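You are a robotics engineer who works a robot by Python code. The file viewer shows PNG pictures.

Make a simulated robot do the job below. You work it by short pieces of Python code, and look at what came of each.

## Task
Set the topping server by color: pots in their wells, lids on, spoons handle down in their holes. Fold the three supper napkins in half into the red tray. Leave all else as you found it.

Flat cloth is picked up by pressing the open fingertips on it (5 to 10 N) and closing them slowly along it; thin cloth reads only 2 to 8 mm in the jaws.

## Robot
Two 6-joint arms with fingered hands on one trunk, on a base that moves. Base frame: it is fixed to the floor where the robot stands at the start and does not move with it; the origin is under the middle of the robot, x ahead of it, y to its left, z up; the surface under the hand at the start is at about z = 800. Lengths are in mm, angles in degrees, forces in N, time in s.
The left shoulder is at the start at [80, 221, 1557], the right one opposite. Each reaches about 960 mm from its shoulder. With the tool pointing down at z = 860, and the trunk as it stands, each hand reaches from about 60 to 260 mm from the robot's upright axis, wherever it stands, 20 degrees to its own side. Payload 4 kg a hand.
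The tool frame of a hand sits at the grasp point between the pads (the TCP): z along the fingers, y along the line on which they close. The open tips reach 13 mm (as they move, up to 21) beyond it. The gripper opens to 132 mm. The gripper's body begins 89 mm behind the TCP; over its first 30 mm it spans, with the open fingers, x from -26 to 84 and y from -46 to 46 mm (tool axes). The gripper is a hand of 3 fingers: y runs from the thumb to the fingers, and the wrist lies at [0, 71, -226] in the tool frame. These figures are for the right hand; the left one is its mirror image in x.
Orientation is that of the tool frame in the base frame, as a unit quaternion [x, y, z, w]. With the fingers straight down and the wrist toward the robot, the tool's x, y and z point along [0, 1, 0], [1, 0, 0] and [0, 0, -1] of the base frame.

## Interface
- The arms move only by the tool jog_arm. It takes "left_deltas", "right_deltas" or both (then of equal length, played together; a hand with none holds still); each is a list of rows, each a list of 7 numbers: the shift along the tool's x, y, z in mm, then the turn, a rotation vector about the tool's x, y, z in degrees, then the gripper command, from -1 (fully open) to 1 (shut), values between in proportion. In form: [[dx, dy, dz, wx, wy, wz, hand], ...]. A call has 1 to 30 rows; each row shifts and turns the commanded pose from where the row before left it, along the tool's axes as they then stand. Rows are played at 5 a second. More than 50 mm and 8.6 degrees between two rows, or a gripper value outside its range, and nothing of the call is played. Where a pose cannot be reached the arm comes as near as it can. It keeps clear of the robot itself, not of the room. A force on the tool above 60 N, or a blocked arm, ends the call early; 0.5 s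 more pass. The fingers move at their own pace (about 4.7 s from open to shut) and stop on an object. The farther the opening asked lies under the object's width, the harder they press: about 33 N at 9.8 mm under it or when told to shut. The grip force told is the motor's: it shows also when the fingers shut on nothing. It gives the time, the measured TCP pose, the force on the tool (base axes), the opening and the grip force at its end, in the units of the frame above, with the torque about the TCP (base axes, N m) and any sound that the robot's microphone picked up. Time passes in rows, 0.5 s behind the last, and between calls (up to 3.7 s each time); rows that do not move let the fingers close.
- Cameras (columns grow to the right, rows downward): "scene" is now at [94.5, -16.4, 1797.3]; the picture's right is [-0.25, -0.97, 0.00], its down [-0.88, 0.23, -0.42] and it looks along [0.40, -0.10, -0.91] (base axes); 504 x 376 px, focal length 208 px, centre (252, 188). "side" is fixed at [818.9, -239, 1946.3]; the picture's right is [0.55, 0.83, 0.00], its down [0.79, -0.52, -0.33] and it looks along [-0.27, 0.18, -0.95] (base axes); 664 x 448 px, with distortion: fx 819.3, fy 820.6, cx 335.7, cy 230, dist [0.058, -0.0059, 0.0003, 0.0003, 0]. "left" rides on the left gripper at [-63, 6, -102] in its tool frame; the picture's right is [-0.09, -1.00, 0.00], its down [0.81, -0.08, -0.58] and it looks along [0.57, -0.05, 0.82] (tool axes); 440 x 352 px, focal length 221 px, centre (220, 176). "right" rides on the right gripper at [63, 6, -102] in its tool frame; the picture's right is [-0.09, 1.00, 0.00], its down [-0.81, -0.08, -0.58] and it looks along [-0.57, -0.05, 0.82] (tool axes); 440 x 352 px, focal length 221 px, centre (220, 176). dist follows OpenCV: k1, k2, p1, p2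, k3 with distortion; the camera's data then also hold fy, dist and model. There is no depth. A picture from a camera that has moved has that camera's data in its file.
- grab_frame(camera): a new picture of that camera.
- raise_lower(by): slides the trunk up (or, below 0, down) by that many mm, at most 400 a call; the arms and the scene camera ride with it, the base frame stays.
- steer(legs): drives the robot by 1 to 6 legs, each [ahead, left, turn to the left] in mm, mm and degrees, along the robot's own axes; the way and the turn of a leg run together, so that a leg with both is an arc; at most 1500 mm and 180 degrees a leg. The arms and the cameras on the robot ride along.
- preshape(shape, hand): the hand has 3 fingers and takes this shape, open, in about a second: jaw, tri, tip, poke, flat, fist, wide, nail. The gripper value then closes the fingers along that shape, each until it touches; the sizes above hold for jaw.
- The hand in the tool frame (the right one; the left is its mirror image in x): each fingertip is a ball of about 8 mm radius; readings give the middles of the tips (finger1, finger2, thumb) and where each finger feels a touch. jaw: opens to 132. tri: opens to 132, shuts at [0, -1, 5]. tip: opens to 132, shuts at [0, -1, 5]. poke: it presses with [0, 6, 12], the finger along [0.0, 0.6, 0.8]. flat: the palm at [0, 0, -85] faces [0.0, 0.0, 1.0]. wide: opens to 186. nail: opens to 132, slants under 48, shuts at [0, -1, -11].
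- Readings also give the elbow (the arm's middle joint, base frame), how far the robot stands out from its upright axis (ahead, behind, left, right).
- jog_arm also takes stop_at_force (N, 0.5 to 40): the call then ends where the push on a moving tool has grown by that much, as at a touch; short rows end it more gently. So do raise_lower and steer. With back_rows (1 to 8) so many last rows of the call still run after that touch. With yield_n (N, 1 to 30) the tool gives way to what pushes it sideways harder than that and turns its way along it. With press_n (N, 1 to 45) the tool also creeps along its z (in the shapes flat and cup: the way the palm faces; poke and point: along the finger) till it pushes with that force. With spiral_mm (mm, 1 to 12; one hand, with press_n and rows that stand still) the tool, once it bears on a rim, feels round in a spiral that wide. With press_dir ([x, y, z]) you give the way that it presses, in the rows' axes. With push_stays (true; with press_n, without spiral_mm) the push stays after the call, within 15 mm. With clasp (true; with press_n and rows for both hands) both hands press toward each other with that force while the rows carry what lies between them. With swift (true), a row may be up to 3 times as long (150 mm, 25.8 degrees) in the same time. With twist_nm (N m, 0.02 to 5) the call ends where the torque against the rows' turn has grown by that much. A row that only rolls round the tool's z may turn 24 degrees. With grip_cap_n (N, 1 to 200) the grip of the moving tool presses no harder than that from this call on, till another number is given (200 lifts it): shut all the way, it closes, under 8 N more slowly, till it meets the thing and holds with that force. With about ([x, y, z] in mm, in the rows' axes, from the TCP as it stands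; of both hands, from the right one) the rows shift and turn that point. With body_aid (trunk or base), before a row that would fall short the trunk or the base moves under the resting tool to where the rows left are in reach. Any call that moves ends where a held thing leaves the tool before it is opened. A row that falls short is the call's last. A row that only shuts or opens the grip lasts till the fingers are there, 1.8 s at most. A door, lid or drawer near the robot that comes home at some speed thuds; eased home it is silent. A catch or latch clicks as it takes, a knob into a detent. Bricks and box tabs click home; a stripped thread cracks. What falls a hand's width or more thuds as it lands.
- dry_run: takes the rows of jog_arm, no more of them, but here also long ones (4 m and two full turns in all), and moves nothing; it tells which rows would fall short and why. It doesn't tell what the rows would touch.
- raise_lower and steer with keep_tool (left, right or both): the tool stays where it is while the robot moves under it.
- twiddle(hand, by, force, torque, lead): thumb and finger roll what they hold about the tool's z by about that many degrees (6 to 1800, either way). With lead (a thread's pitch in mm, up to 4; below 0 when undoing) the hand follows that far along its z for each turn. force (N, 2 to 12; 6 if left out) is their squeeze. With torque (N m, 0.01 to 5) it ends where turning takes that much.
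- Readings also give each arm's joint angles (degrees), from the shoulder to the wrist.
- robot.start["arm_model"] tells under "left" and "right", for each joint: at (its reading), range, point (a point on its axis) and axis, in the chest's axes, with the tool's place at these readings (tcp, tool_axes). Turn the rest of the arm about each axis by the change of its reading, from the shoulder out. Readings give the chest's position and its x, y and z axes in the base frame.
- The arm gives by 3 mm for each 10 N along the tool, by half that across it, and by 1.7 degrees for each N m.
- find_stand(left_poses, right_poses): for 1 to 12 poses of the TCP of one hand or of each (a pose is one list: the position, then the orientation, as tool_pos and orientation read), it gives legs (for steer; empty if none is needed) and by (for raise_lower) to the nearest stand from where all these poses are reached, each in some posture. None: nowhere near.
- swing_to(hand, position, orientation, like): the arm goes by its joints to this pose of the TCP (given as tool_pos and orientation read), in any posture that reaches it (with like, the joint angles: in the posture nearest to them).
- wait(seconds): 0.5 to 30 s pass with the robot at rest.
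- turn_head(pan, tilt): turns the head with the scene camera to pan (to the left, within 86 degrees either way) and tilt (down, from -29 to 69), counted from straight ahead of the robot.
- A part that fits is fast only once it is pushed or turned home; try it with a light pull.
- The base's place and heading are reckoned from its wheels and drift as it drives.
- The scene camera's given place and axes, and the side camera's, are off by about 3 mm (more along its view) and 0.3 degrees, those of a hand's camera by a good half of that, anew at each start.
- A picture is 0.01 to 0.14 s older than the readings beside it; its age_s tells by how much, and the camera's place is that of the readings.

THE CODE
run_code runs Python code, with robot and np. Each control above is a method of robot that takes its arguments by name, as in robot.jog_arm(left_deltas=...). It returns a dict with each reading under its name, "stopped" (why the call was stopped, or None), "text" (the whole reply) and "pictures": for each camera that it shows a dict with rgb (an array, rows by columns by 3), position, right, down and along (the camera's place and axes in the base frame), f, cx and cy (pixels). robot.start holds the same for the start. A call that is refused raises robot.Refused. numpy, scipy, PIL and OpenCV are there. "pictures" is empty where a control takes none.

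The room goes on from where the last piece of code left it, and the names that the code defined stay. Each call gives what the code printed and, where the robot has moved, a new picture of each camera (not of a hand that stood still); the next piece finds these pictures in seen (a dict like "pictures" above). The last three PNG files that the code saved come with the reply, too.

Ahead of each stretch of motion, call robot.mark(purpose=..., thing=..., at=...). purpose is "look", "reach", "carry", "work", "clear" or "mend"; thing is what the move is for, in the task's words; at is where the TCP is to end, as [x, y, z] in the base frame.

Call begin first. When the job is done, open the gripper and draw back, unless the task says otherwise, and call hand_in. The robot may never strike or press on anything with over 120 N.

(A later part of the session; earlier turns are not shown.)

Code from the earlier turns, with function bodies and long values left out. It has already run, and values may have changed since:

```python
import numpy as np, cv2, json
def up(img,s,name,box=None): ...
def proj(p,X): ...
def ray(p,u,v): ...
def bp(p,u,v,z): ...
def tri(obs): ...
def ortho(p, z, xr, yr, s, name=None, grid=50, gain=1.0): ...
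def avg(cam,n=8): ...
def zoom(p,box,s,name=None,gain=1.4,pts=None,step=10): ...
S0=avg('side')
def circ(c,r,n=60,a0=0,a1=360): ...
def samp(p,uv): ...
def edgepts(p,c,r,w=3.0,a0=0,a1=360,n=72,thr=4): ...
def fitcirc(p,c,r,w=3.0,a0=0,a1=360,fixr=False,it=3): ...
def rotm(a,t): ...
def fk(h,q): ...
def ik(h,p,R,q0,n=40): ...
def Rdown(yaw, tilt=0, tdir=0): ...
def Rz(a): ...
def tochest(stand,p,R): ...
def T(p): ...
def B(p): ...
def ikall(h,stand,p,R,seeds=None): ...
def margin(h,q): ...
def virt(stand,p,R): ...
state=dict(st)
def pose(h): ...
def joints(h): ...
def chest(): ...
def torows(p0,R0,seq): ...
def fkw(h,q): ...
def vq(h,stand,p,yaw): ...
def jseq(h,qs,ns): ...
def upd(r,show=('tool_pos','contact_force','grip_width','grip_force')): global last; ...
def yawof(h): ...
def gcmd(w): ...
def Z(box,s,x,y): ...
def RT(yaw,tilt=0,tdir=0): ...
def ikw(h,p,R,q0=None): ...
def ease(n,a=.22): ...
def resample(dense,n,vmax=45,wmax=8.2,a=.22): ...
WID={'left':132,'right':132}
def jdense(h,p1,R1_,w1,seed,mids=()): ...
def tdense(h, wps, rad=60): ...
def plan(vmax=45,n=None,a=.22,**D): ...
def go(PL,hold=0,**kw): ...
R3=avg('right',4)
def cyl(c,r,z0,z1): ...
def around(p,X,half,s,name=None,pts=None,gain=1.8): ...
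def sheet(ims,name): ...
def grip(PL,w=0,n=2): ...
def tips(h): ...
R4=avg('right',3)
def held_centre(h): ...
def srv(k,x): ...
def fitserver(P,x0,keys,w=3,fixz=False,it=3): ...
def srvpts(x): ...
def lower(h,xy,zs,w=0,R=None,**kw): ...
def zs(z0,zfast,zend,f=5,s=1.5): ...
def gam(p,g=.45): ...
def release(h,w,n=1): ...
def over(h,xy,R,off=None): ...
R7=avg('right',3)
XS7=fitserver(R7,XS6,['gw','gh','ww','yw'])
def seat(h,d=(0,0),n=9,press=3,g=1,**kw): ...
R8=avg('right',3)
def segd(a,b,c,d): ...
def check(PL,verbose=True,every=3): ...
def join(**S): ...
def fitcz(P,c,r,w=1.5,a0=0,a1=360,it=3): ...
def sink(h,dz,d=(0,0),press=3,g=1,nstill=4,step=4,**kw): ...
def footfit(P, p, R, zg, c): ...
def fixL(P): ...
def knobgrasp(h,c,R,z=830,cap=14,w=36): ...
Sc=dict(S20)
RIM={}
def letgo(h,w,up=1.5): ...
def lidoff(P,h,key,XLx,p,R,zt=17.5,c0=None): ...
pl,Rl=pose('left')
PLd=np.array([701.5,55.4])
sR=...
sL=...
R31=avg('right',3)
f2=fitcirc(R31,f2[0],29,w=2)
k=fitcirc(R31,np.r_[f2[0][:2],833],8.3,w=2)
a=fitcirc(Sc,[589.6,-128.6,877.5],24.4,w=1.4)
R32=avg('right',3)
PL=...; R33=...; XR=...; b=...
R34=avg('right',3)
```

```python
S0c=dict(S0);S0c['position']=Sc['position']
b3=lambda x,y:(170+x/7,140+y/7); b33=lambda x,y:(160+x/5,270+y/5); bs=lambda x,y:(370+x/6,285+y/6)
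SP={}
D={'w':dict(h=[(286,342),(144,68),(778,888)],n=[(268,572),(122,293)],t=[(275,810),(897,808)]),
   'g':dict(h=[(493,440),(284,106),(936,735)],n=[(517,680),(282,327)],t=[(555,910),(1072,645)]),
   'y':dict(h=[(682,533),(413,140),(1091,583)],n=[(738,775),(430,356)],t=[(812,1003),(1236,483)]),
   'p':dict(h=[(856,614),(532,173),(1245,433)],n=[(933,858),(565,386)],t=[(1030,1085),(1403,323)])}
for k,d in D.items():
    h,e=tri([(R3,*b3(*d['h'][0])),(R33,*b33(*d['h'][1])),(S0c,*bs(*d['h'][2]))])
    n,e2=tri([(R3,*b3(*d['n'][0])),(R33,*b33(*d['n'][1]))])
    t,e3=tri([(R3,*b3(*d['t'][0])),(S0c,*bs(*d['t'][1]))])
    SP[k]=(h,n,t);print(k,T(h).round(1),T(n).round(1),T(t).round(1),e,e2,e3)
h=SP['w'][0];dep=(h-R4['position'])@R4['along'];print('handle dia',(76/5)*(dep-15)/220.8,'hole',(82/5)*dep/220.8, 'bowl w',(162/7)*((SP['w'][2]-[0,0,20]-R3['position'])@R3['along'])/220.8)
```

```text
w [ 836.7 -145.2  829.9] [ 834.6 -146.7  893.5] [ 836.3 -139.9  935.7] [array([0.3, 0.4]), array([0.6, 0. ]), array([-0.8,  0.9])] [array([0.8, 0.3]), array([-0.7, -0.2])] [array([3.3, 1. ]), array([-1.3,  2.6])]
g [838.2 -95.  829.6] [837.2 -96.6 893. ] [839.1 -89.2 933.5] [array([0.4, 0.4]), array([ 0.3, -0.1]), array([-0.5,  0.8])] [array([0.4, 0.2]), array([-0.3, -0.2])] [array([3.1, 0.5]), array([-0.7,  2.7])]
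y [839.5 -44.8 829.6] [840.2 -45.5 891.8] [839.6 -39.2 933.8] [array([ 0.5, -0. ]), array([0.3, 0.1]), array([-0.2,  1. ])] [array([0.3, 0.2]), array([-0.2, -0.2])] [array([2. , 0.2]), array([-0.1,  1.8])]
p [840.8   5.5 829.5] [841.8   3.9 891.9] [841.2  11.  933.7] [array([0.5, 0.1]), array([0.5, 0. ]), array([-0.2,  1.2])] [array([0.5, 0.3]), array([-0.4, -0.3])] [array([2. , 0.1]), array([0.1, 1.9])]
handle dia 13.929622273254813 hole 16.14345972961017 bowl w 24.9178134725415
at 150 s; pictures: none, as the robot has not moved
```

```python
p,R=pose('right')
def toolplane(P,u,v,x0,p,R):
    o=R.T@(P['position']-p);d=R.T@ray(P,u,v);return (o+d*(x0-o[0])/d[0]).round(1)
for nm,uv,x0 in[('thumb tip',(198,157),0),('thumb dip',(175,176),6),('thumb pip',(105,208),10),('f1 dip',(281,131),21),('f1 pip',(341,167),22)]:
    print(nm,toolplane(R34,*uv,x0,p,R))
for k,yaws in(('yh',(60,80,100,112)),('ph',(60,80,100,122)),('wh',(90,105,120,135)),('gh',(120,135,150))):
    for yaw in yaws:
        print(k,yaw,[(lambda a:(a[0].round().astype(int).tolist(),round(a[1],1)))(ikw('right',np.r_[srv(k,XR)[:2],z],RT(yaw))) for z in(878,935)])
for k in SP:
    print(k,[(lambda a:(a[0].round().astype(int).tolist(),round(a[1],1)))(ikw('right',np.r_[SP[k][0][:2],z],RT(150))) for z in(878,975)])
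```

```text
thumb tip [  0.  -12.6   6.8]
thumb dip [  6.  -20.2 -19.7]
thumb pip [ 10.  -41.6 -43.2]
f1 dip [ 21.   28.6 -13.3]
f1 pip [ 22.   39.8 -45.3]
yh 60 [([30, 5, 111, -41, -104, -115], np.float64(0.0)), ([30, 9, 117, -43, -111, -121], np.float64(0.1))]
yh 80 [([32, 2, 115, -33, -93, -130], np.float64(0.0)), ([32, 6, 121, -34, -101, -136], np.float64(0.0))]
yh 100 [([34, -1, 118, -22, -84, -148], np.float64(0.0)), ([34, 3, 124, -22, -93, -152], np.float64(0.0))]
yh 112 [([36, -2, 119, -14, -80, -160], np.float64(0.0)), ([36, 2, 125, -14, -90, -163], np.float64(0.0))]
ph 60 [([23, 16, 97, -42, -106, -107], np.float64(0.0)), ([23, 19, 102, -44, -112, -114], np.float64(0.0))]
ph 80 [([24, 13, 102, -36, -95, -123], np.float64(0.0)), ([24, 16, 107, -37, -102, -128], np.float64(0.0))]
ph 100 [([26, 10, 106, -27, -85, -140], np.float64(0.2)), ([26, 13, 111, -27, -93, -145], np.float64(0.1))]
ph 122 [([29, 8, 108, -13, -78, -162], np.float64(0.1)), ([29, 11, 114, -12, -87, -164], np.float64(0.1))]
wh 90 [([-6, -13, 130, -42, -108, -111], np.float64(0.0)), ([-6, -9, 137, -45, -115, -119], np.float64(5.7))]
wh 105 [([-5, -16, 133, -38, -99, -122], np.float64(0.1)), ([-5, -12, 140, -39, -107, -129], np.float64(0.1))]
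wh 120 [([-3, -19, 135, -31, -89, -134], np.float64(0.1)), ([-3, -14, 142, -31, -99, -140], np.float64(0.1))]
wh 135 [([1, -21, 137, -22, -81, -149], np.float64(0.0)), ([1, -17, 144, -22, -92, -153], np.float64(0.1))]
gh 120 [([-4, -5, 122, -32, -92, -134], np.float64(0.0)), ([-4, 0, 128, -32, -100, -139], np.float64(0.0))]
gh 135 [([-2, -7, 124, -23, -85, -147], np.float64(0.0)), ([-2, -2, 130, -23, -94, -151], np.float64(0.0))]
gh 150 [([1, -8, 126, -13, -80, -162], np.float64(0.0)), ([1, -4, 132, -12, -90, -165], np.float64(0.0))]
w [([4, 36, 66, -12, -63, -162], np.float64(0.0)), ([4, 39, 76, -11, -77, -164], np.float64(0.0))]
g [([-1, 34, 68, -15, -65, -157], np.float64(0.0)), ([-1, 38, 78, -14, -79, -160], np.float64(0.0))]
y [([-6, 34, 69, -18, -67, -152], np.float64(0.0)), ([-6, 37, 79, -17, -80, -156], np.float64(0.0))]
p [([-11, 34, 69, -21, -69, -147], np.float64(0.0)), ([-11, 38, 79, -20, -82, -152], np.float64(0.0))]
at 150 s; pictures: none, as the robot has not moved
```

```python
p,R=pose('right')
robot.mark(purpose='clear',thing='purple lid',at=[p[0],p[1],945])
r=letgo('right',34,2.5)
def spoonxy(k):
    h,n,t=SP[k];return (h+(n-h)*(875-h[2])/(n[2]-h[2]))[:2]
p,R=pose('right');tg=over('right',spoonxy('y'),RT(150),[0,3])
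robot.mark(purpose='reach',thing='yellow spoon',at=[tg[0],tg[1],880])
PL=plan(vmax=42,right=tdense('right',[([p[0],p[1],945],RT(122),36),(np.r_[tg,975]+B([-25,-12,0]),RT(150),42),([tg[0],tg[1],958],RT(150),42)],rad=40))
check(PL,False);r=go(PL)
R35=avg('right',3);p,R=pose('right')
zoom(gam(R35,.6),(110,20,330,220),5,'a.png',1.2,pts=[np.array([SP[k][0],SP[k][1]]) for k in SP]+[circ(SP[k][0],8.1) for k in SP]);
print(fitcirc(R35,SP['y'][0],8.1,w=2))
```

```text
t 151.4 stopped: None
  left T [619.9 319.3 950.3] yaw 175.7 F [0.9, 1.0, -0.5] w 49.7 gf 0.0 q [-17, -2, 134, -14, -93, -164]
  right T [ 561.4 -227.6  895.9] yaw 122.1 F [-0.2, 0.0, 0.0] w 32.5 gf 0.0 q [21, 3, 117, -17, -84, -157]
   left_mean force : [1.01, 0.88, -0.36]
   right_mean force : [-0.17, -0.15, -0.01]
   right joints allow a turn about the tool's z of : [60.0, -10.0]
right rows 12 max 40.2 3.6 margin 13.7
arm-arm axis distance 321
every row is in reach
t 154.3 stopped: None
  left T [620.  319.7 950.3] yaw 175.7 F [0.9, 0.9, -0.4] w 49.7 gf 0.0 q [-17, -2, 134, -14, -93, -164]
  right T [843.4 -46.6 958.4] yaw 149.9 F [-0.4, -0.3, -0.3] w 40.0 gf 0.0 q [-6, 36, 79, -17, -78, -156]
   right joints allow a turn about the tool's z of : [90.0, -10.0]
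(array([835.83091813,  93.27575779, 829.57874653]), np.float64(7.662251260442009), np.float64(0.27957138227681444), 72)
at 154 s; pictures: scene, right, side, a.png
```

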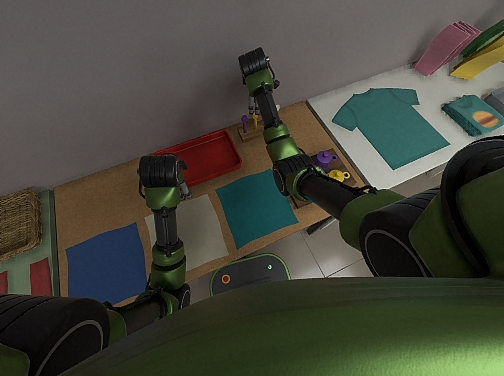

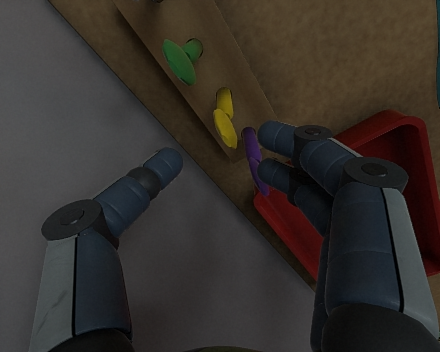

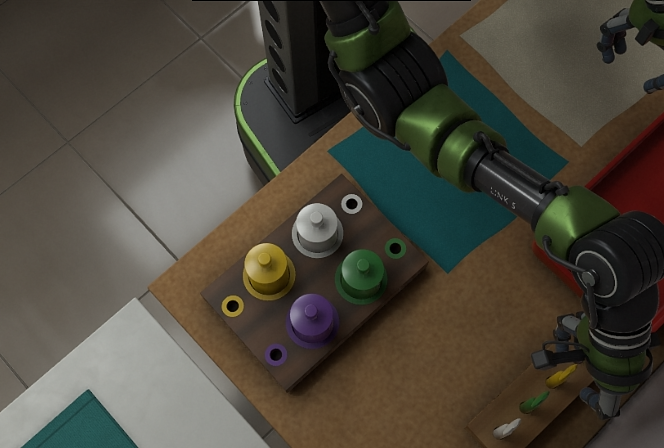

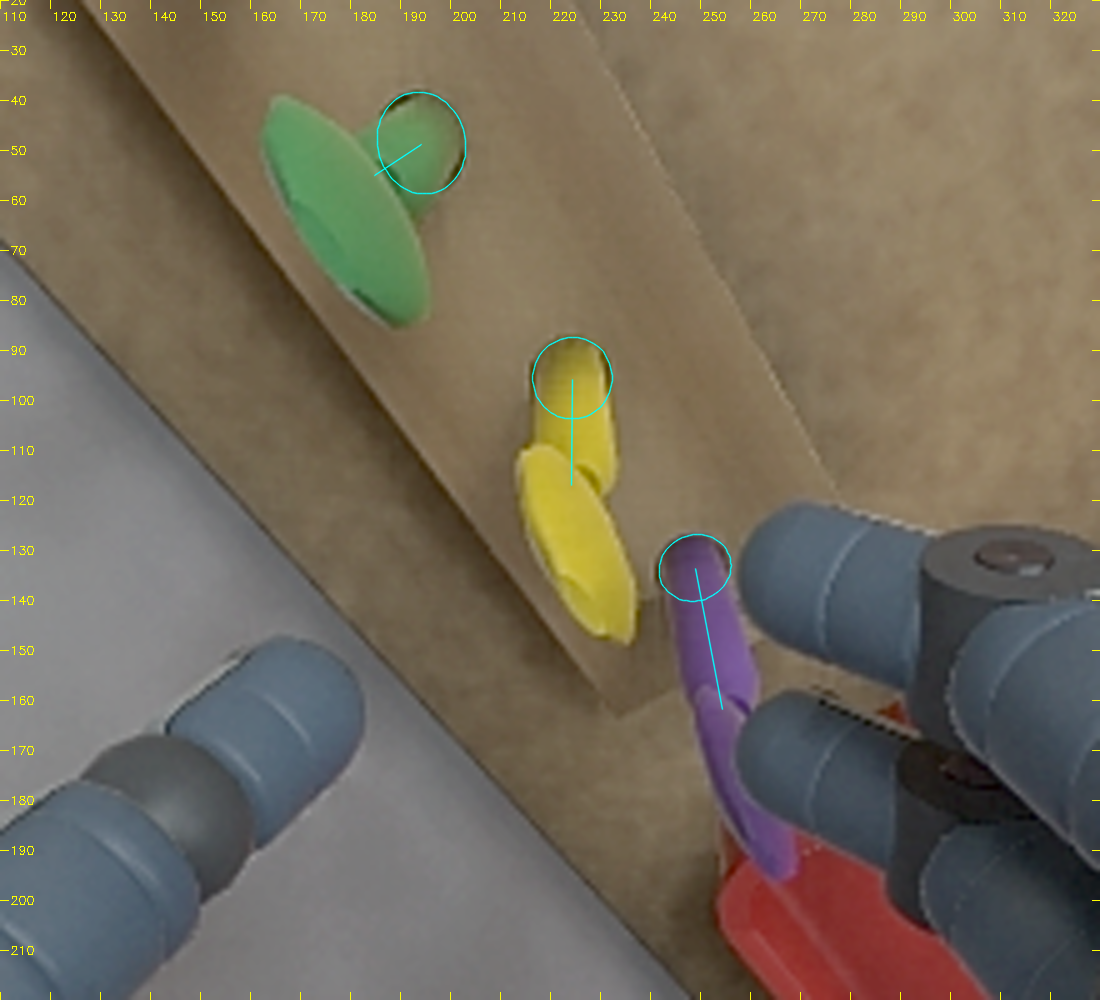

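```python
def spoongrasp(k,R,z=880,dxy=(0,0)):
    t=over('right',spoonxy(k)+dxy,R,[0,3.3]);p,_=pose('right')
    PL=plan(vmax=20,right=tdense('right',[([t[0],t[1],905],R,38),([t[0],t[1],z],R,32)],rad=8))
    r=go(grip(PL,0,3),grip_cap_n=9);print(state['right_fingertips'],held_centre('right'));return r
r=spoongrasp('y',RT(150))
R36=avg('right',3);p36,Rr36=pose('right')
zoom(gam(R36,.6),(150,50,310,260),5,'a.png',1.3,pts=[circ(SP['y'][0],8.1)]);
```

```text
t 157.6 stopped: None
  left T [620.1 319.6 950.2] yaw 175.7 F [0.8, 0.9, -0.6] w 49.7 gf 0.2 q [-17, -2, 134, -14, -93, -164]
  right T [842.3 -47.  879.7] yaw 149.8 F [-0.6, 0.0, 0.4] w 5.9 gf 8.9 q [-6, 33, 71, -18, -68, -152]
   left_mean force : [1.01, 0.94, -0.34]
   right_mean force : [-0.54, -0.09, 0.16]
   right_touch : [[7.2, 8.3, 5.2], [-6.3, 7.4, 4.0], [-0.4, -3.1, 2.6]]
   right joints allow a turn about the tool's z of : [90.0, -10.0]
[[11.7, 10.4, 4.9], [-11.9, 8.9, 5.5], [-0.1, -9.1, 3.1]] (array([0.25891525, 4.00306667]), np.float64(13.107981394205414))
at 158 s; pictures: scene, right, side, a.png
```

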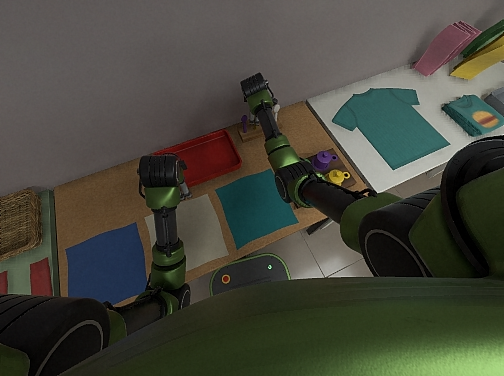

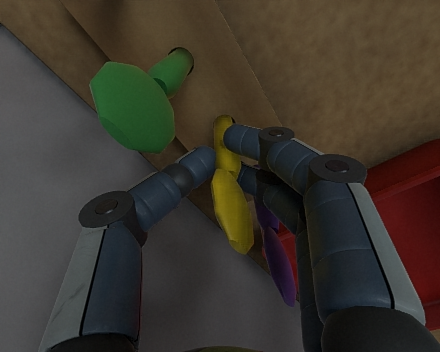

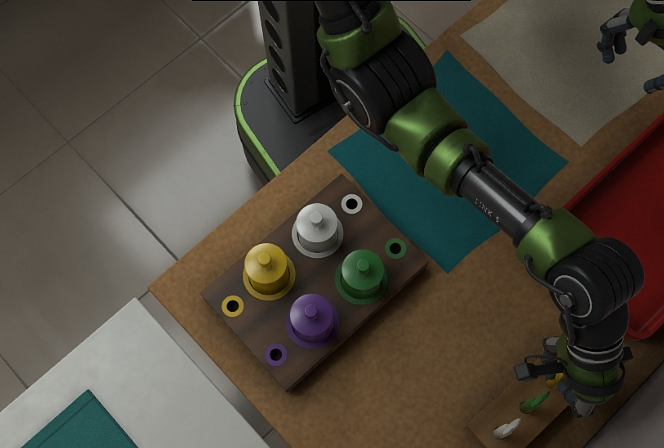

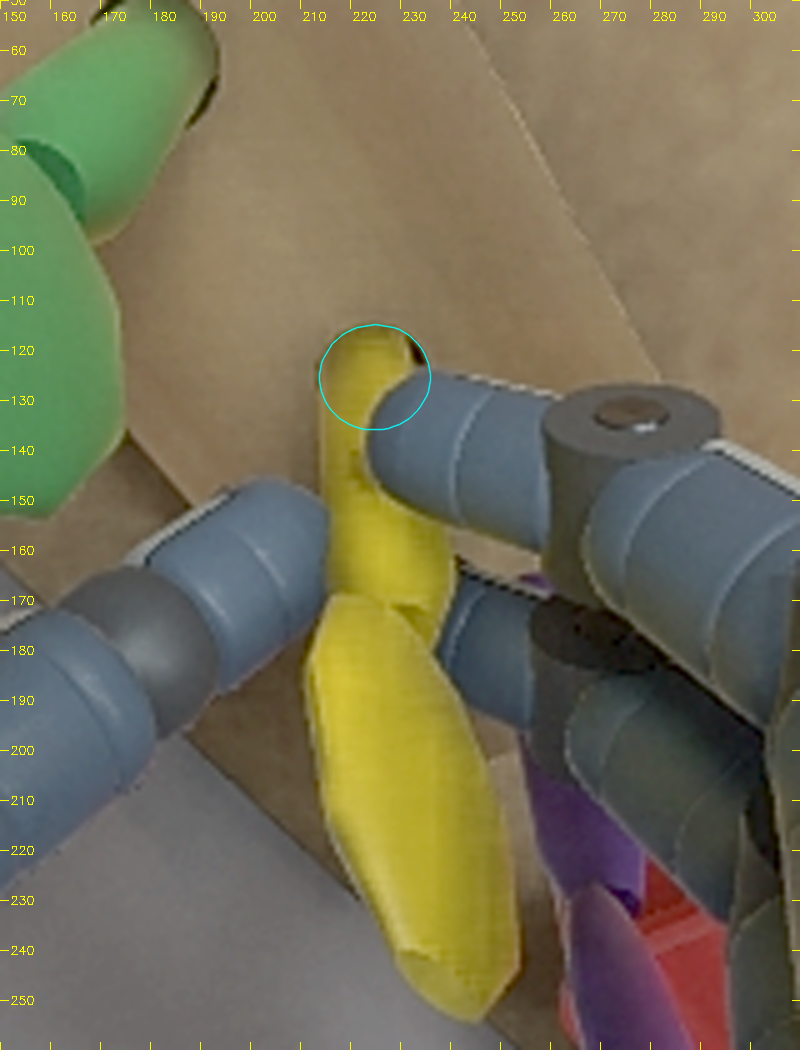

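```python
p,R=pose('right');WID['right']=0
tg=over('right',srv('yh',XR),RT(100),[0,1])
robot.mark(purpose='carry',thing='yellow spoon',at=[tg[0],tg[1],880])
def spooncarry(wps):
    p,R=pose('right')
    d=tdense('right',[([p[0],p[1],920],R,0),([p[0],p[1],955],R,0)]+wps,rad=32)
    PL=plan(vmax=36,a=.25,right=d);check(PL,False);return go(PL)
r=spooncarry([(B([765,-65,955]),RT(145),0),(B([640,-298,948]),RT(112),0),(np.r_[tg,940],RT(100),0),(np.r_[tg,918],RT(100),0)])
R37=avg('right',3);p,R=pose('right');print(held_centre('right'))
XR2=fitserver(R37,XR,['yh','yw','ph','pw'])
sheet([zoom(gam(R36,.6),(190,70,270,260),5,None,1.3),zoom(gam(R37,.6),(190,70,270,260),5,None,1.3,pts=[circ(srv('yh',XR2),15.2)])],'a.png')
S37=avg('side',4);zoom(gam(S37,.6),(180,240,300,360),7,'b.png',1.2);
```

```text
right rows 22 max 35.5 4.4 margin 16.8
arm-arm axis distance 322
every row is in reach
t 162.4 stopped: None
  left T [620.1 319.  950.3] yaw 175.7 F [0.8, 0.9, -0.4] w 49.7 gf 0.0 q [-17, -2, 134, -14, -93, -164]
  right T [ 467.8 -292.9  919.3] yaw 100.2 F [-0.2, -0.2, -0.8] w 6.0 gf 9.0 q [35, 2, 123, -22, -90, -152]
   right_touch : [[6.9, 7.0, 4.4], [-6.0, 7.4, 3.9], [-0.4, -3.0, 3.2]]
   right joints allow a turn about the tool's z of : [50.0, -20.0]
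(array([0.25891525, 4.00306667]), np.float64(13.107981394205414))
server [ -4.61  -1.58  -0.23 831.04] n 219 inl 116 {'gh': [564.6, 27.7], 'wh': [473.8, 14.0], 'ph': [598.1, -195.5], 'yh': [507.4, -209.1], 'gw': [574.5, -38.5], 'ww': [483.8, -52.2], 'pw': [588.1, -129.3], 'yw': [497.3, -143.0]}
at 162 s; pictures: scene, right, side, a.png, b.png
```

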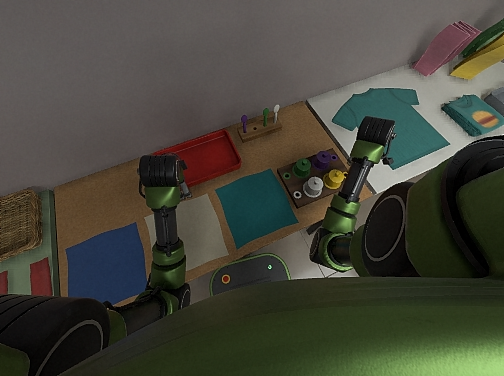

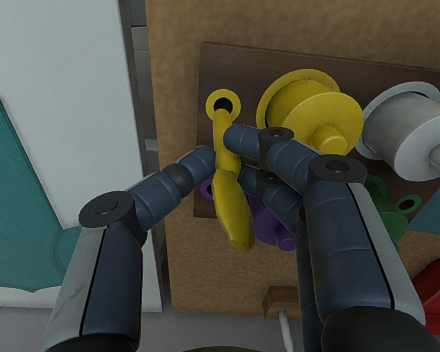

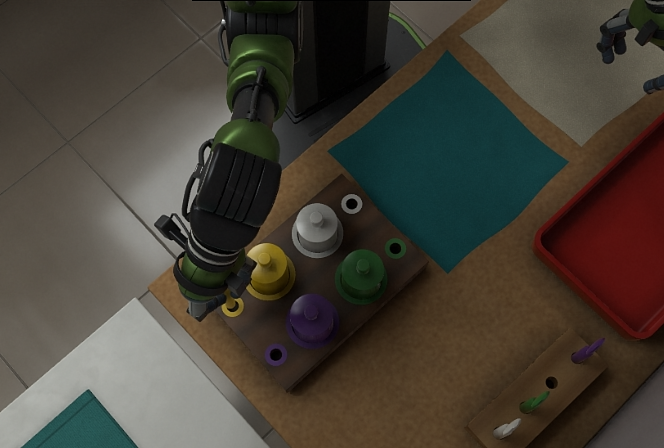

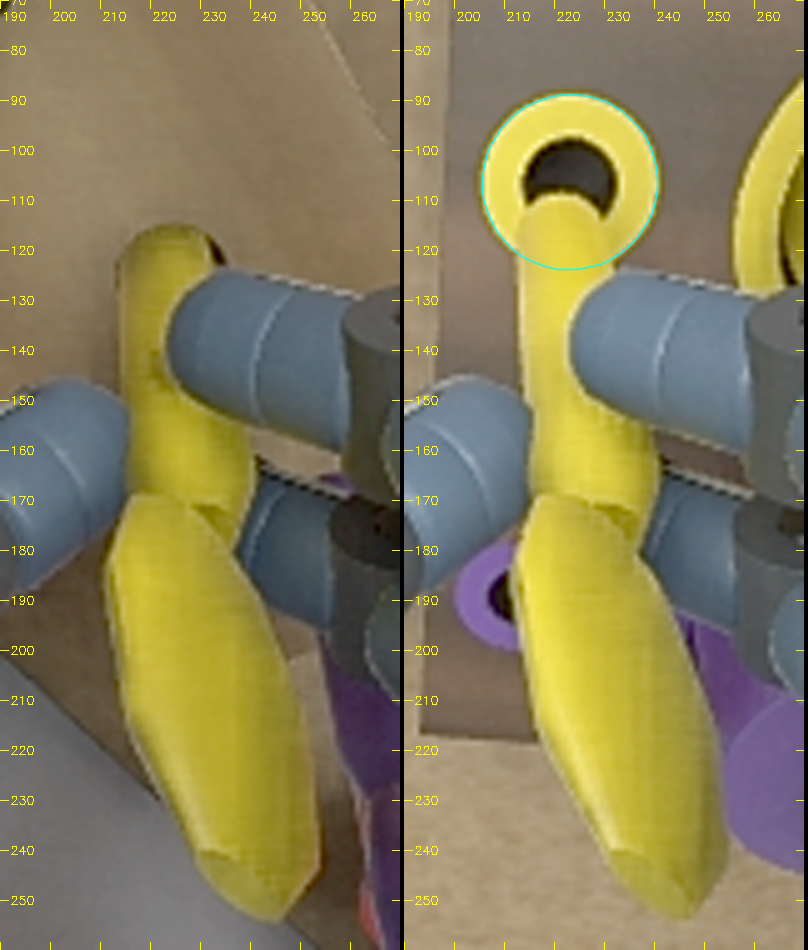

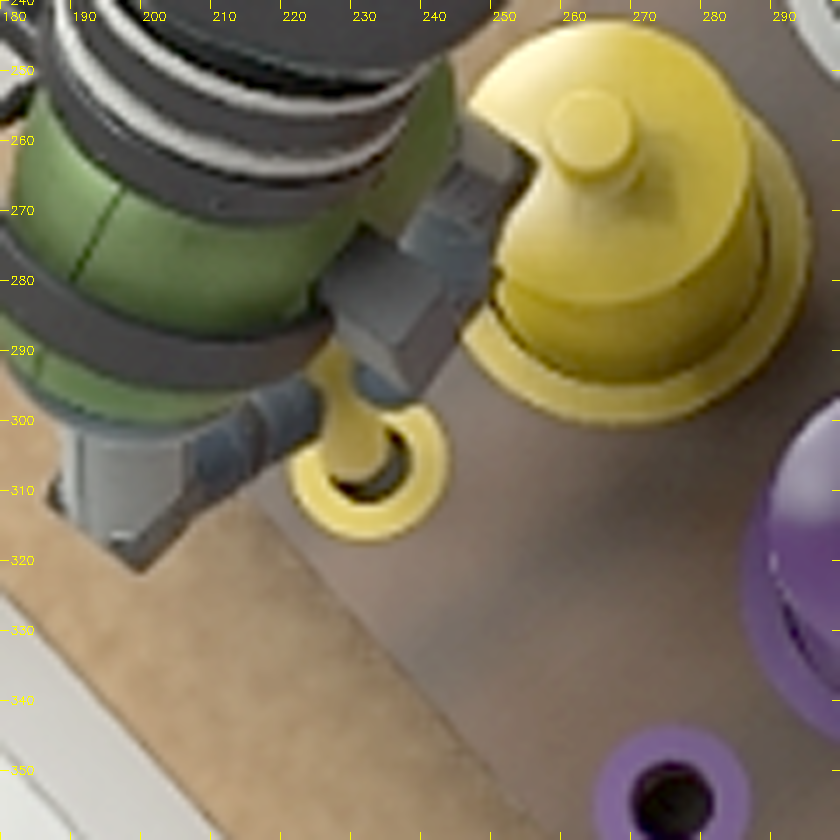

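```python
def sidec(S): q=dict(S);q['position']=S['position']+[-4.55,-1.25,-1.1];return q
S37c=sidec(S37)
E,e=tri([(R37,221.0,116.3),(S37c,230.3,303.9)]);hole=srv('yh',XR2)
print(E,e,'tool',R.T@(E-p),'shift',R.T@(hole-E),proj(S37c,hole))
for zt in(66,70,74,78):
    X=toolplane(R37,221,116.3,0,p,R) if 0 else None
    d=R.T@ray(R37,221.0,116.3);o=R.T@(R37['position']-p);print(zt,(o+d*(zt-o[2])/d[2]).round(2))
sheet([zoom(gam(R37,.7),(200,85,245,135),14,None,1.1,pts=[circ(E,6.75),circ(hole,8.2)]),zoom(gam(S37c,.7),(218,288,248,320),22,None,1.1,pts=[circ(E,6.75),circ(hole,8.2)])],'a.png')
```

```text
[ 508.79555899 -210.66986994  850.76210695] [array([ 0., -0.]), array([-0.,  0.])] tool [ 0.36922084  1.25124293 68.53918611] shift [ 0.78305549  1.92900042 19.71941466] [232.41885065 305.90387992]
66 [ 1.29  1.31 66.  ]
70 [-0.16  1.2  70.  ]
74 [-1.6   1.08 74.  ]
78 [-3.04  0.96 78.  ]
at 162 s; pictures: a.png
```

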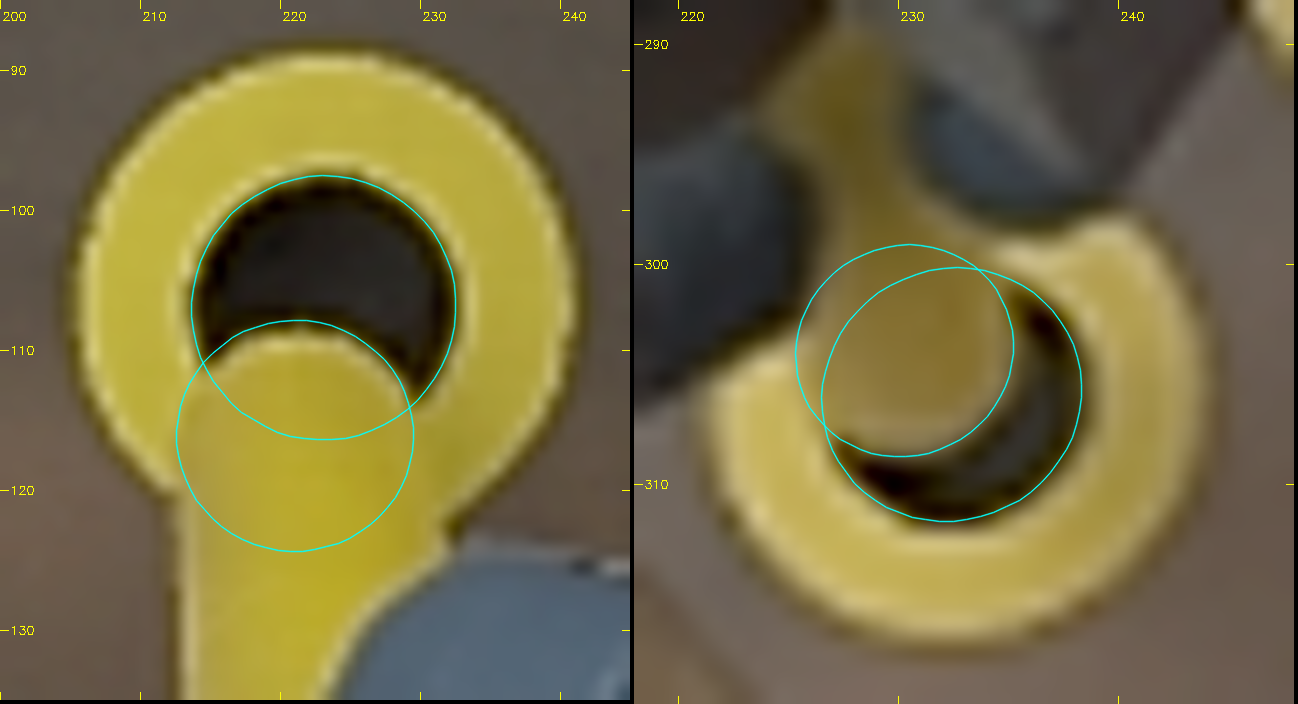

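```python
r=sink('right',28,(.7,1.6),press=3,nstill=5,step=4)
R38=avg('right',3);zoom(gam(R38,.6),(180,80,280,260),4,'a.png',1.2);
```

```text
t 165.3 stopped: None
  left T [619.9 319.4 950.4] yaw 175.7 F [0.9, 1.0, -0.4] w 49.7 gf 0.0 q [-17, -2, 134, -14, -93, -164]
  right T [ 466.8 -291.3  884.2] yaw 100.2 F [-0.4, 0.2, 2.9] w 6.4 gf 9.0 q [35, -1, 119, -22, -85, -149]
   left_mean force : [0.79, 0.89, -0.44]
   right_mean force : [-0.38, -0.13, 3.98]
   right_touch : [[6.7, 7.9, 3.4], [-6.0, 7.0, 4.2], [-0.4, -2.8, 3.3]]
   right joints allow a turn about the tool's z of : [50.0, -20.0]
at 165 s; pictures: scene, right, side, a.png
```

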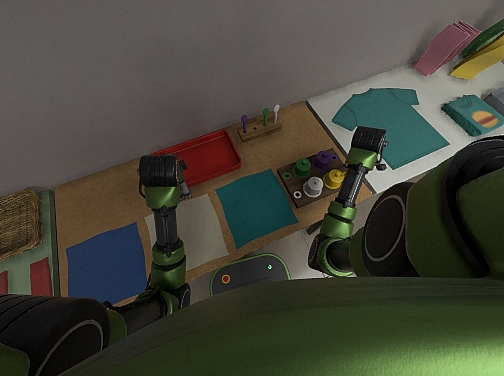

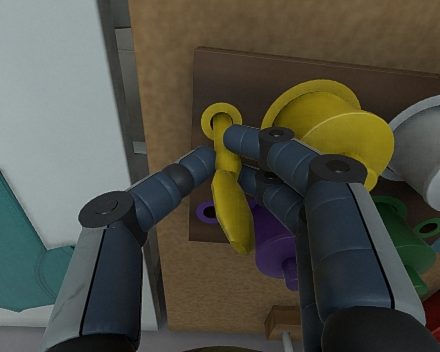

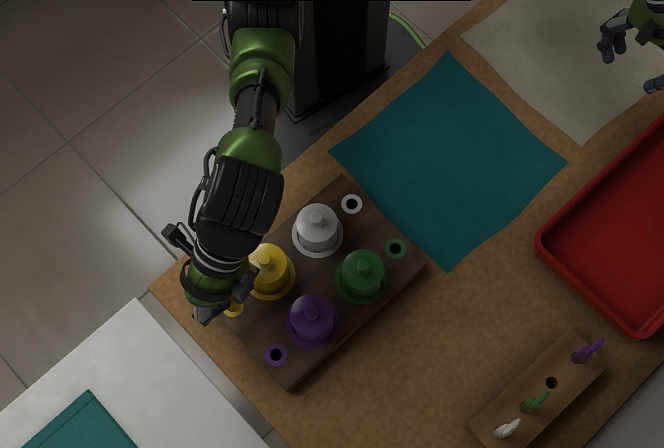

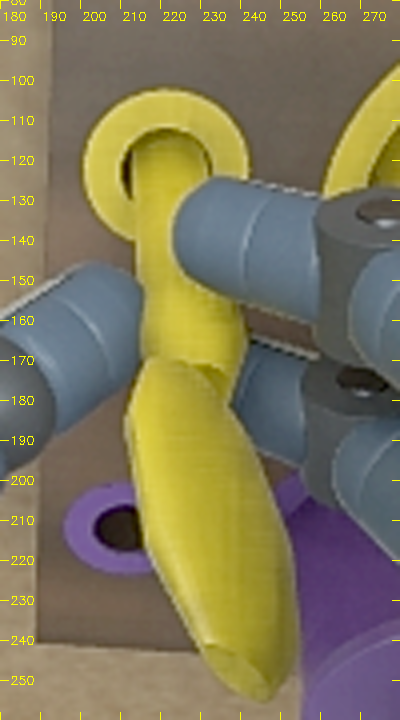

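```python
p,R=pose('right')
robot.mark(purpose='clear',thing='yellow spoon',at=[p[0],p[1],965])
r=letgo('right',32,2.0)
R39=avg('right',3);zoom(gam(R39,.6),(160,80,300,280),4,'a.png',1.2);
```

```text
t 167.0 stopped: None
  left T [619.9 319.2 950.4] yaw 175.7 F [0.6, 1.0, -0.5] w 49.7 gf 0.0 q [-17, -2, 134, -14, -93, -164]
  right T [ 466.7 -291.5  884.4] yaw 100.2 F [-0.5, -0.1, -0.6] w 31.1 gf 0.0 q [35, -1, 120, -22, -85, -149]
   left_mean force : [0.8, 0.88, -0.43]
   right_mean force : [-0.31, 0.09, -0.2]
   right joints allow a turn about the tool's z of : [50.0, -20.0]
at 167 s; pictures: scene, right, side, a.png
```

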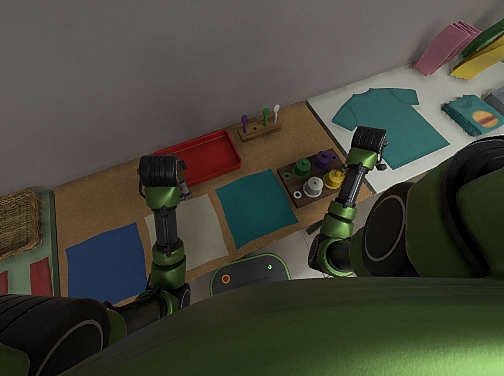

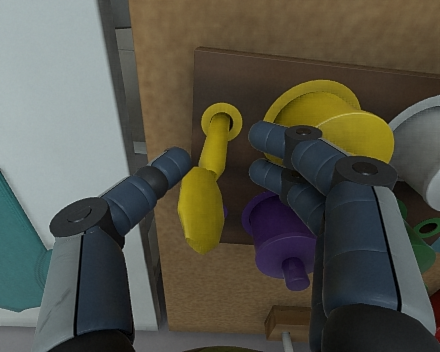

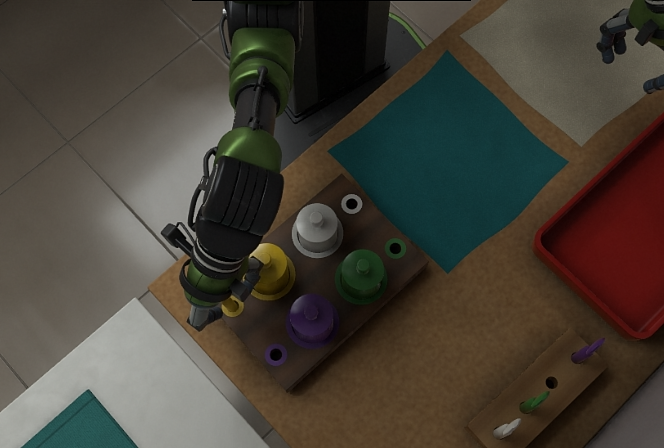

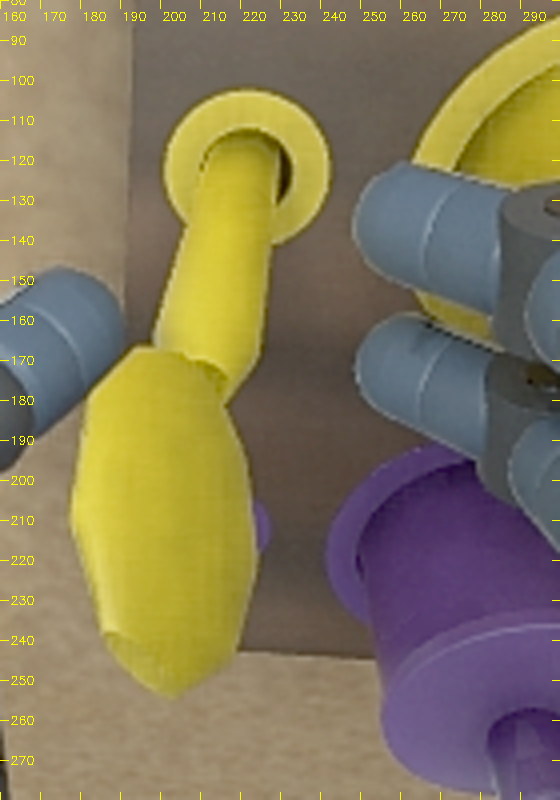

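```python
def leave_to_spoon(k,yaw,dy,mid):
    p,R=pose('right');s=R@[0,dy,0];tg=over('right',spoonxy(k),RT(yaw),[0,3.3])
    a=[(p+s*.6+[0,0,4],R,gcmd(42)),(p+s+[0,0,10],R,gcmd(46))]
    save=(state['right_tool_pos'],WID['right']);state['right_tool_pos']=list(a[-1][0]);WID['right']=46
    d=tdense('right',[(p+s+[0,0,55],R,46),(p+s+[0,0,95],R,46),(B(mid),RT(yaw-15),44),(np.r_[tg,978]+B([-15,-6,0]),RT(yaw),42),([tg[0],tg[1],958],RT(yaw),42)],rad=25)
    state['right_tool_pos'],WID['right']=save
    PL={'right':a+plan(vmax=42,right=d)['right']};check(PL,False)
    robot.mark(purpose='reach',thing={'w':'white','g':'green','p':'purple'}[k]+' spoon',at=[tg[0],tg[1],880])
    return go(PL)
r=leave_to_spoon('w',145,-6,[660,-220,980])
R40=avg('right',3)
zoom(gam(R40,.6),(160,60,300,200),5,'a.png',1.2,pts=[np.array([SP[k][0],SP[k][1]]) for k in 'wg']+[circ(SP[k][0],8.1) for k in 'wg']);
S40=avg('side',4);zoom(gam(S40,.6),(180,240,300,360),5,'b.png',1.2);
```

```text
right rows 17 max 41.2 5.9 margin 11.5
arm-arm axis distance 377
every row is in reach
t 170.9 stopped: None
  left T [619.9 319.5 950.3] yaw 175.7 F [0.9, 0.9, -0.6] w 49.7 gf 0.1 q [-17, -2, 134, -14, -93, -164]
  right T [ 838.1 -147.8  958.1] yaw 144.9 F [-0.3, -0.4, -0.5] w 42.1 gf 0.0 q [3, 38, 75, -15, -76, -159]
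   right joints allow a turn about the tool's z of : [100.0, -10.0]
at 171 s; pictures: scene, right, side, a.png, b.png
```

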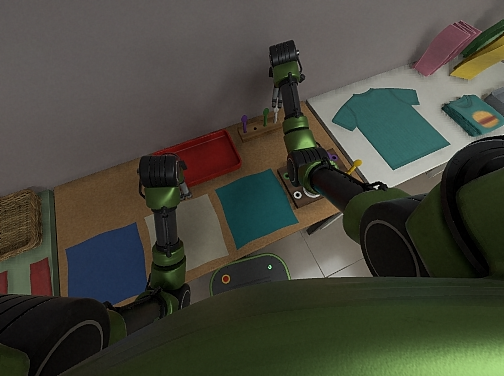

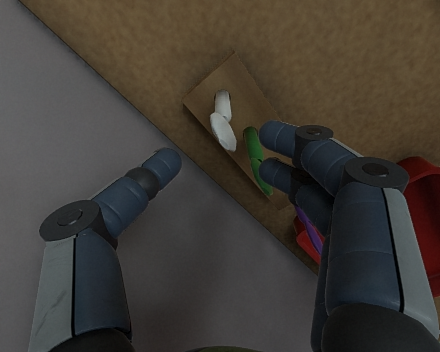

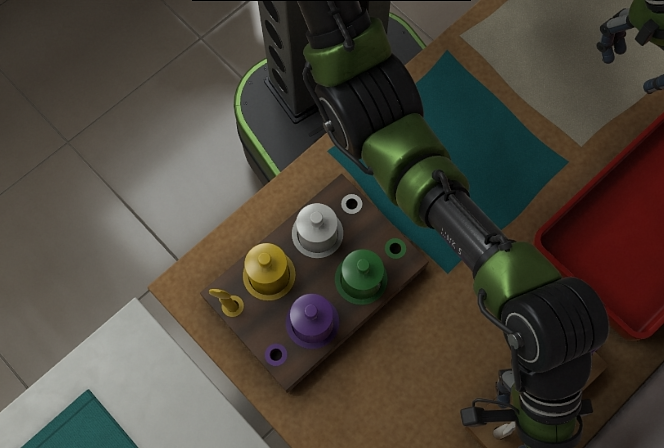

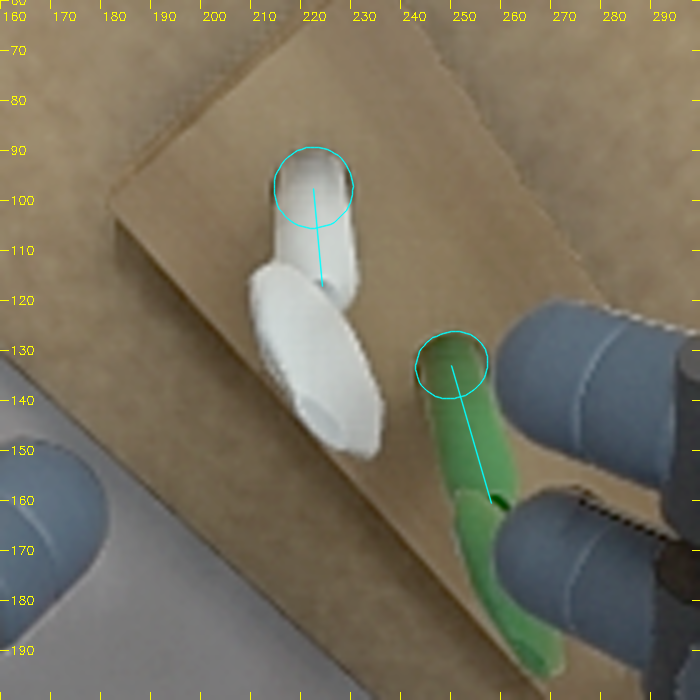

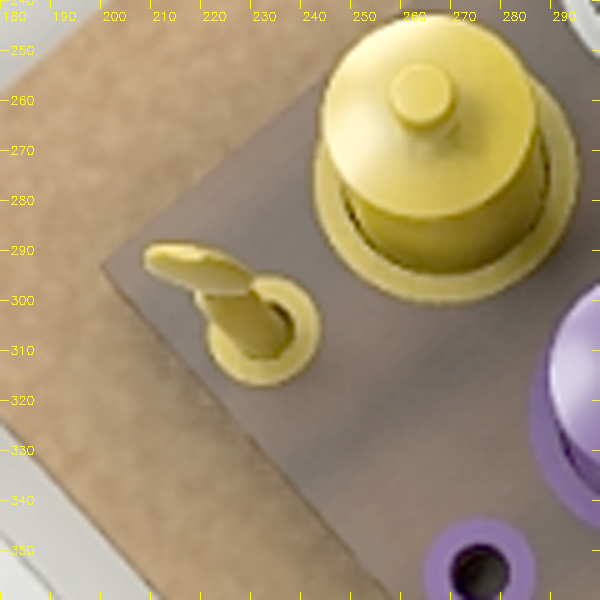

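```python
r=spoongrasp('w',RT(145),dxy=(RT(145)@[0,-1.5,0])[:2])
R41=avg('right',3)
if state['right_grip_width']>2.5:
    WID['right']=0;tg=over('right',srv('wh',XR),RT(120),[.3,2])
    robot.mark(purpose='carry',thing='white spoon',at=[tg[0],tg[1],884])
    r=spooncarry([(B([770,-130,952]),RT(143),0),(B([640,-55,942]),RT(132),0),(np.r_[tg,932],RT(120),0),(np.r_[tg,914],RT(120),0)])
    R42=avg('right',3);p,R=pose('right');print(held_centre('right'))
    XR3=fitserver(R42,XR,['wh','ww','gh','gw'])
    sheet([zoom(gam(R41,.7),(190,70,270,260),5,None,1.1),zoom(gam(R42,.7),(190,70,270,260),5,None,1.1,pts=[circ(srv('wh',XR3),15.2)]),zoom(gam(R42,.8),(200,85,245,135),14,None,1.1,pts=[circ(srv('wh',XR3),8.2),circ(p+R@[.3,2,68.5],6.75)])],'a.png')
    print(R.T@(srv('wh',XR3)-p),proj(R42,p+R@[.3,2,68.5]))
```

```text
t 174.4 stopped: None
  left T [620.  319.4 950.4] yaw 175.7 F [0.9, 0.9, -0.4] w 49.7 gf 0.2 q [-17, -2, 134, -14, -93, -164]
  right T [ 839.1 -148.5  879.5] yaw 144.9 F [-0.2, 0.1, -0.1] w 5.5 gf 8.7 q [3, 36, 66, -16, -65, -156]
   left_mean force : [0.79, 0.88, -0.43]
   right_mean force : [-0.41, 0.27, -0.23]
   right_touch : [[6.1, 7.3, 4.5], [-5.7, 7.7, 5.7], [-0.5, -1.6, 3.0]]
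   right joints allow a turn about the tool's z of : [80.0, -10.0]
[[12.3, 9.3, 4.0], [-11.7, 12.6, 5.4], [0.9, -9.0, 2.4]] (array([-0.57078143,  4.61704417]), np.float64(13.69624364081351))
right rows 18 max 34.5 2.6 margin 6.2
arm-arm axis distance 327
every row is in reach
t 178.5 stopped: None
  left T [620.2 319.4 950.3] yaw 175.7 F [0.6, 0.7, -0.5] w 49.7 gf 0.0 q [-16, -2, 134, -14, -93, -164]
  right T [470.6 -66.9 912.3] yaw 120.3 F [-0.3, -0.3, -0.2] w 5.5 gf 9.3 q [-2, -17, 140, -30, -95, -138]
   right_touch : [[6.2, 7.2, 4.0], [-6.8, 8.1, 4.7], [0.8, -2.2, 3.4]]
   right joints allow a turn about the tool's z of : [30.0, -30.0]
(array([-0.81331711,  4.76813197]), np.float64(13.874325693579976))
server [ -4.9   -1.16  -0.21 831.4 ] n 226 inl 149 {'gh': [564.2, 28.1], 'wh': [473.5, 14.4], 'ph': [597.8, -195.1], 'yh': [507.1, -208.7], 'gw': [574.2, -38.1], 'ww': [483.5, -51.8], 'pw': [587.8, -128.9], 'yw': [497.1, -142.6]}
[ 0.00713647  3.1144707  80.90648082] [222.49579084 116.19471971]
at 179 s; pictures: scene, right, side, a.png
```

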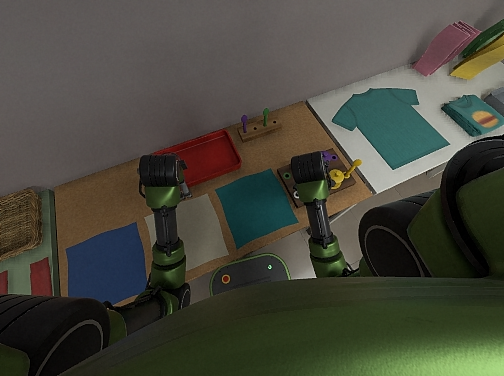

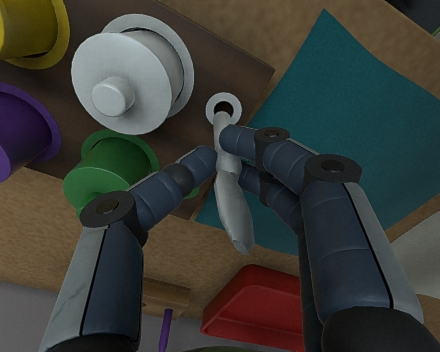

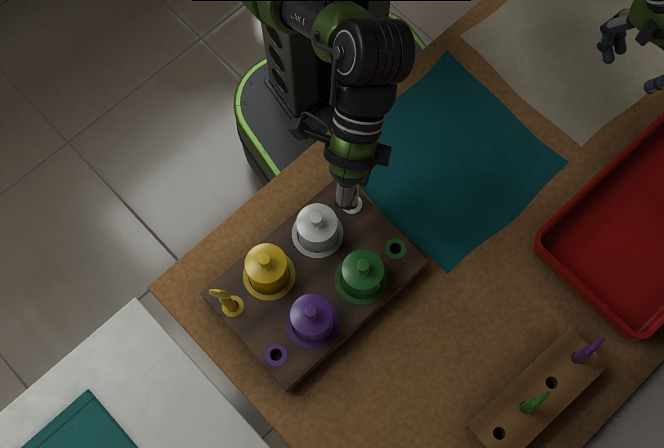

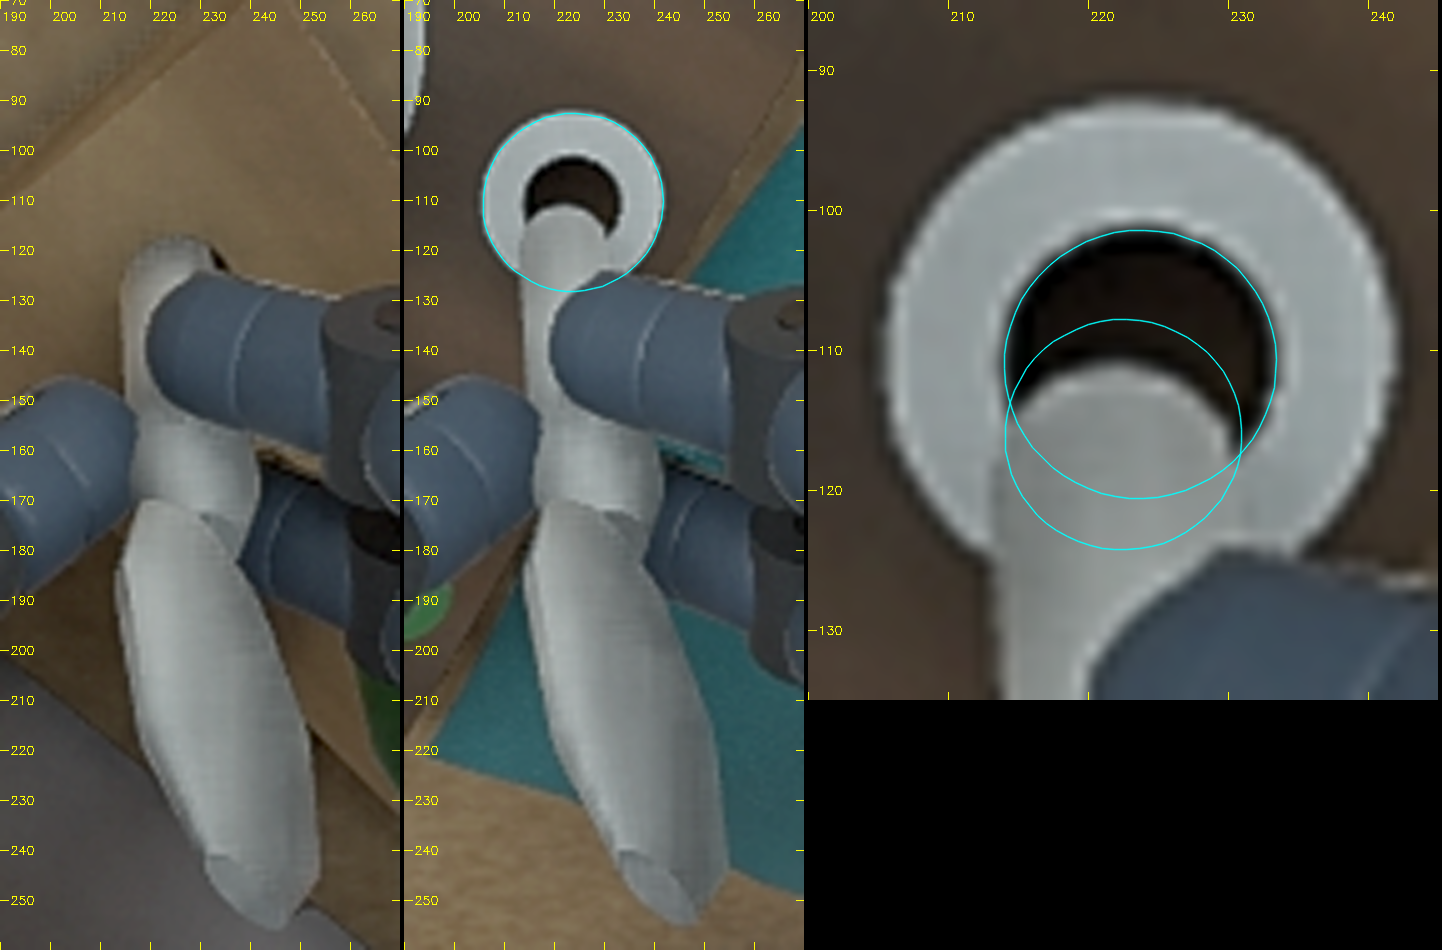

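```python
def endshift(P,u,vnear,key,XRx,zt=68.4):
    p,R=pose('right');d=R.T@ray(P,u,vnear+8.0);o=R.T@(P['position']-p);E=o+d*(zt-o[2])/d[2];H=R.T@(srv(key,XRx)-p)
    print('end',E.round(2),'hole',H.round(2));return (H-E)[:2]-[0,.3]
s=endshift(R42,221.7,110.8,'wh',XR3)
r=sink('right',21,s,press=3,nstill=5,step=4)
```

```text
end [-1.75  1.18 68.4 ] hole [ 0.01  3.11 80.91]
t 181.1 stopped: None
  left T [619.9 319.6 950.2] yaw 175.7 F [0.5, 0.6, -0.5] w 49.7 gf 0.0 q [-16, -2, 134, -14, -93, -164]
  right T [468.5 -66.1 884.7] yaw 120.4 F [-0.1, -0.4, 2.4] w 4.9 gf 9.5 q [-2, -20, 137, -30, -90, -135]
   left_mean force : [0.39, 0.44, -0.74]
   right_mean force : [-0.04, -0.05, 3.69]
   right_touch : [[6.2, 7.6, 5.0], [-6.8, 8.4, 4.3], [0.6, -1.8, 4.0]]
   right joints allow a turn about the tool's z of : [40.0, -30.0]
at 181 s; pictures: scene, right, side
```

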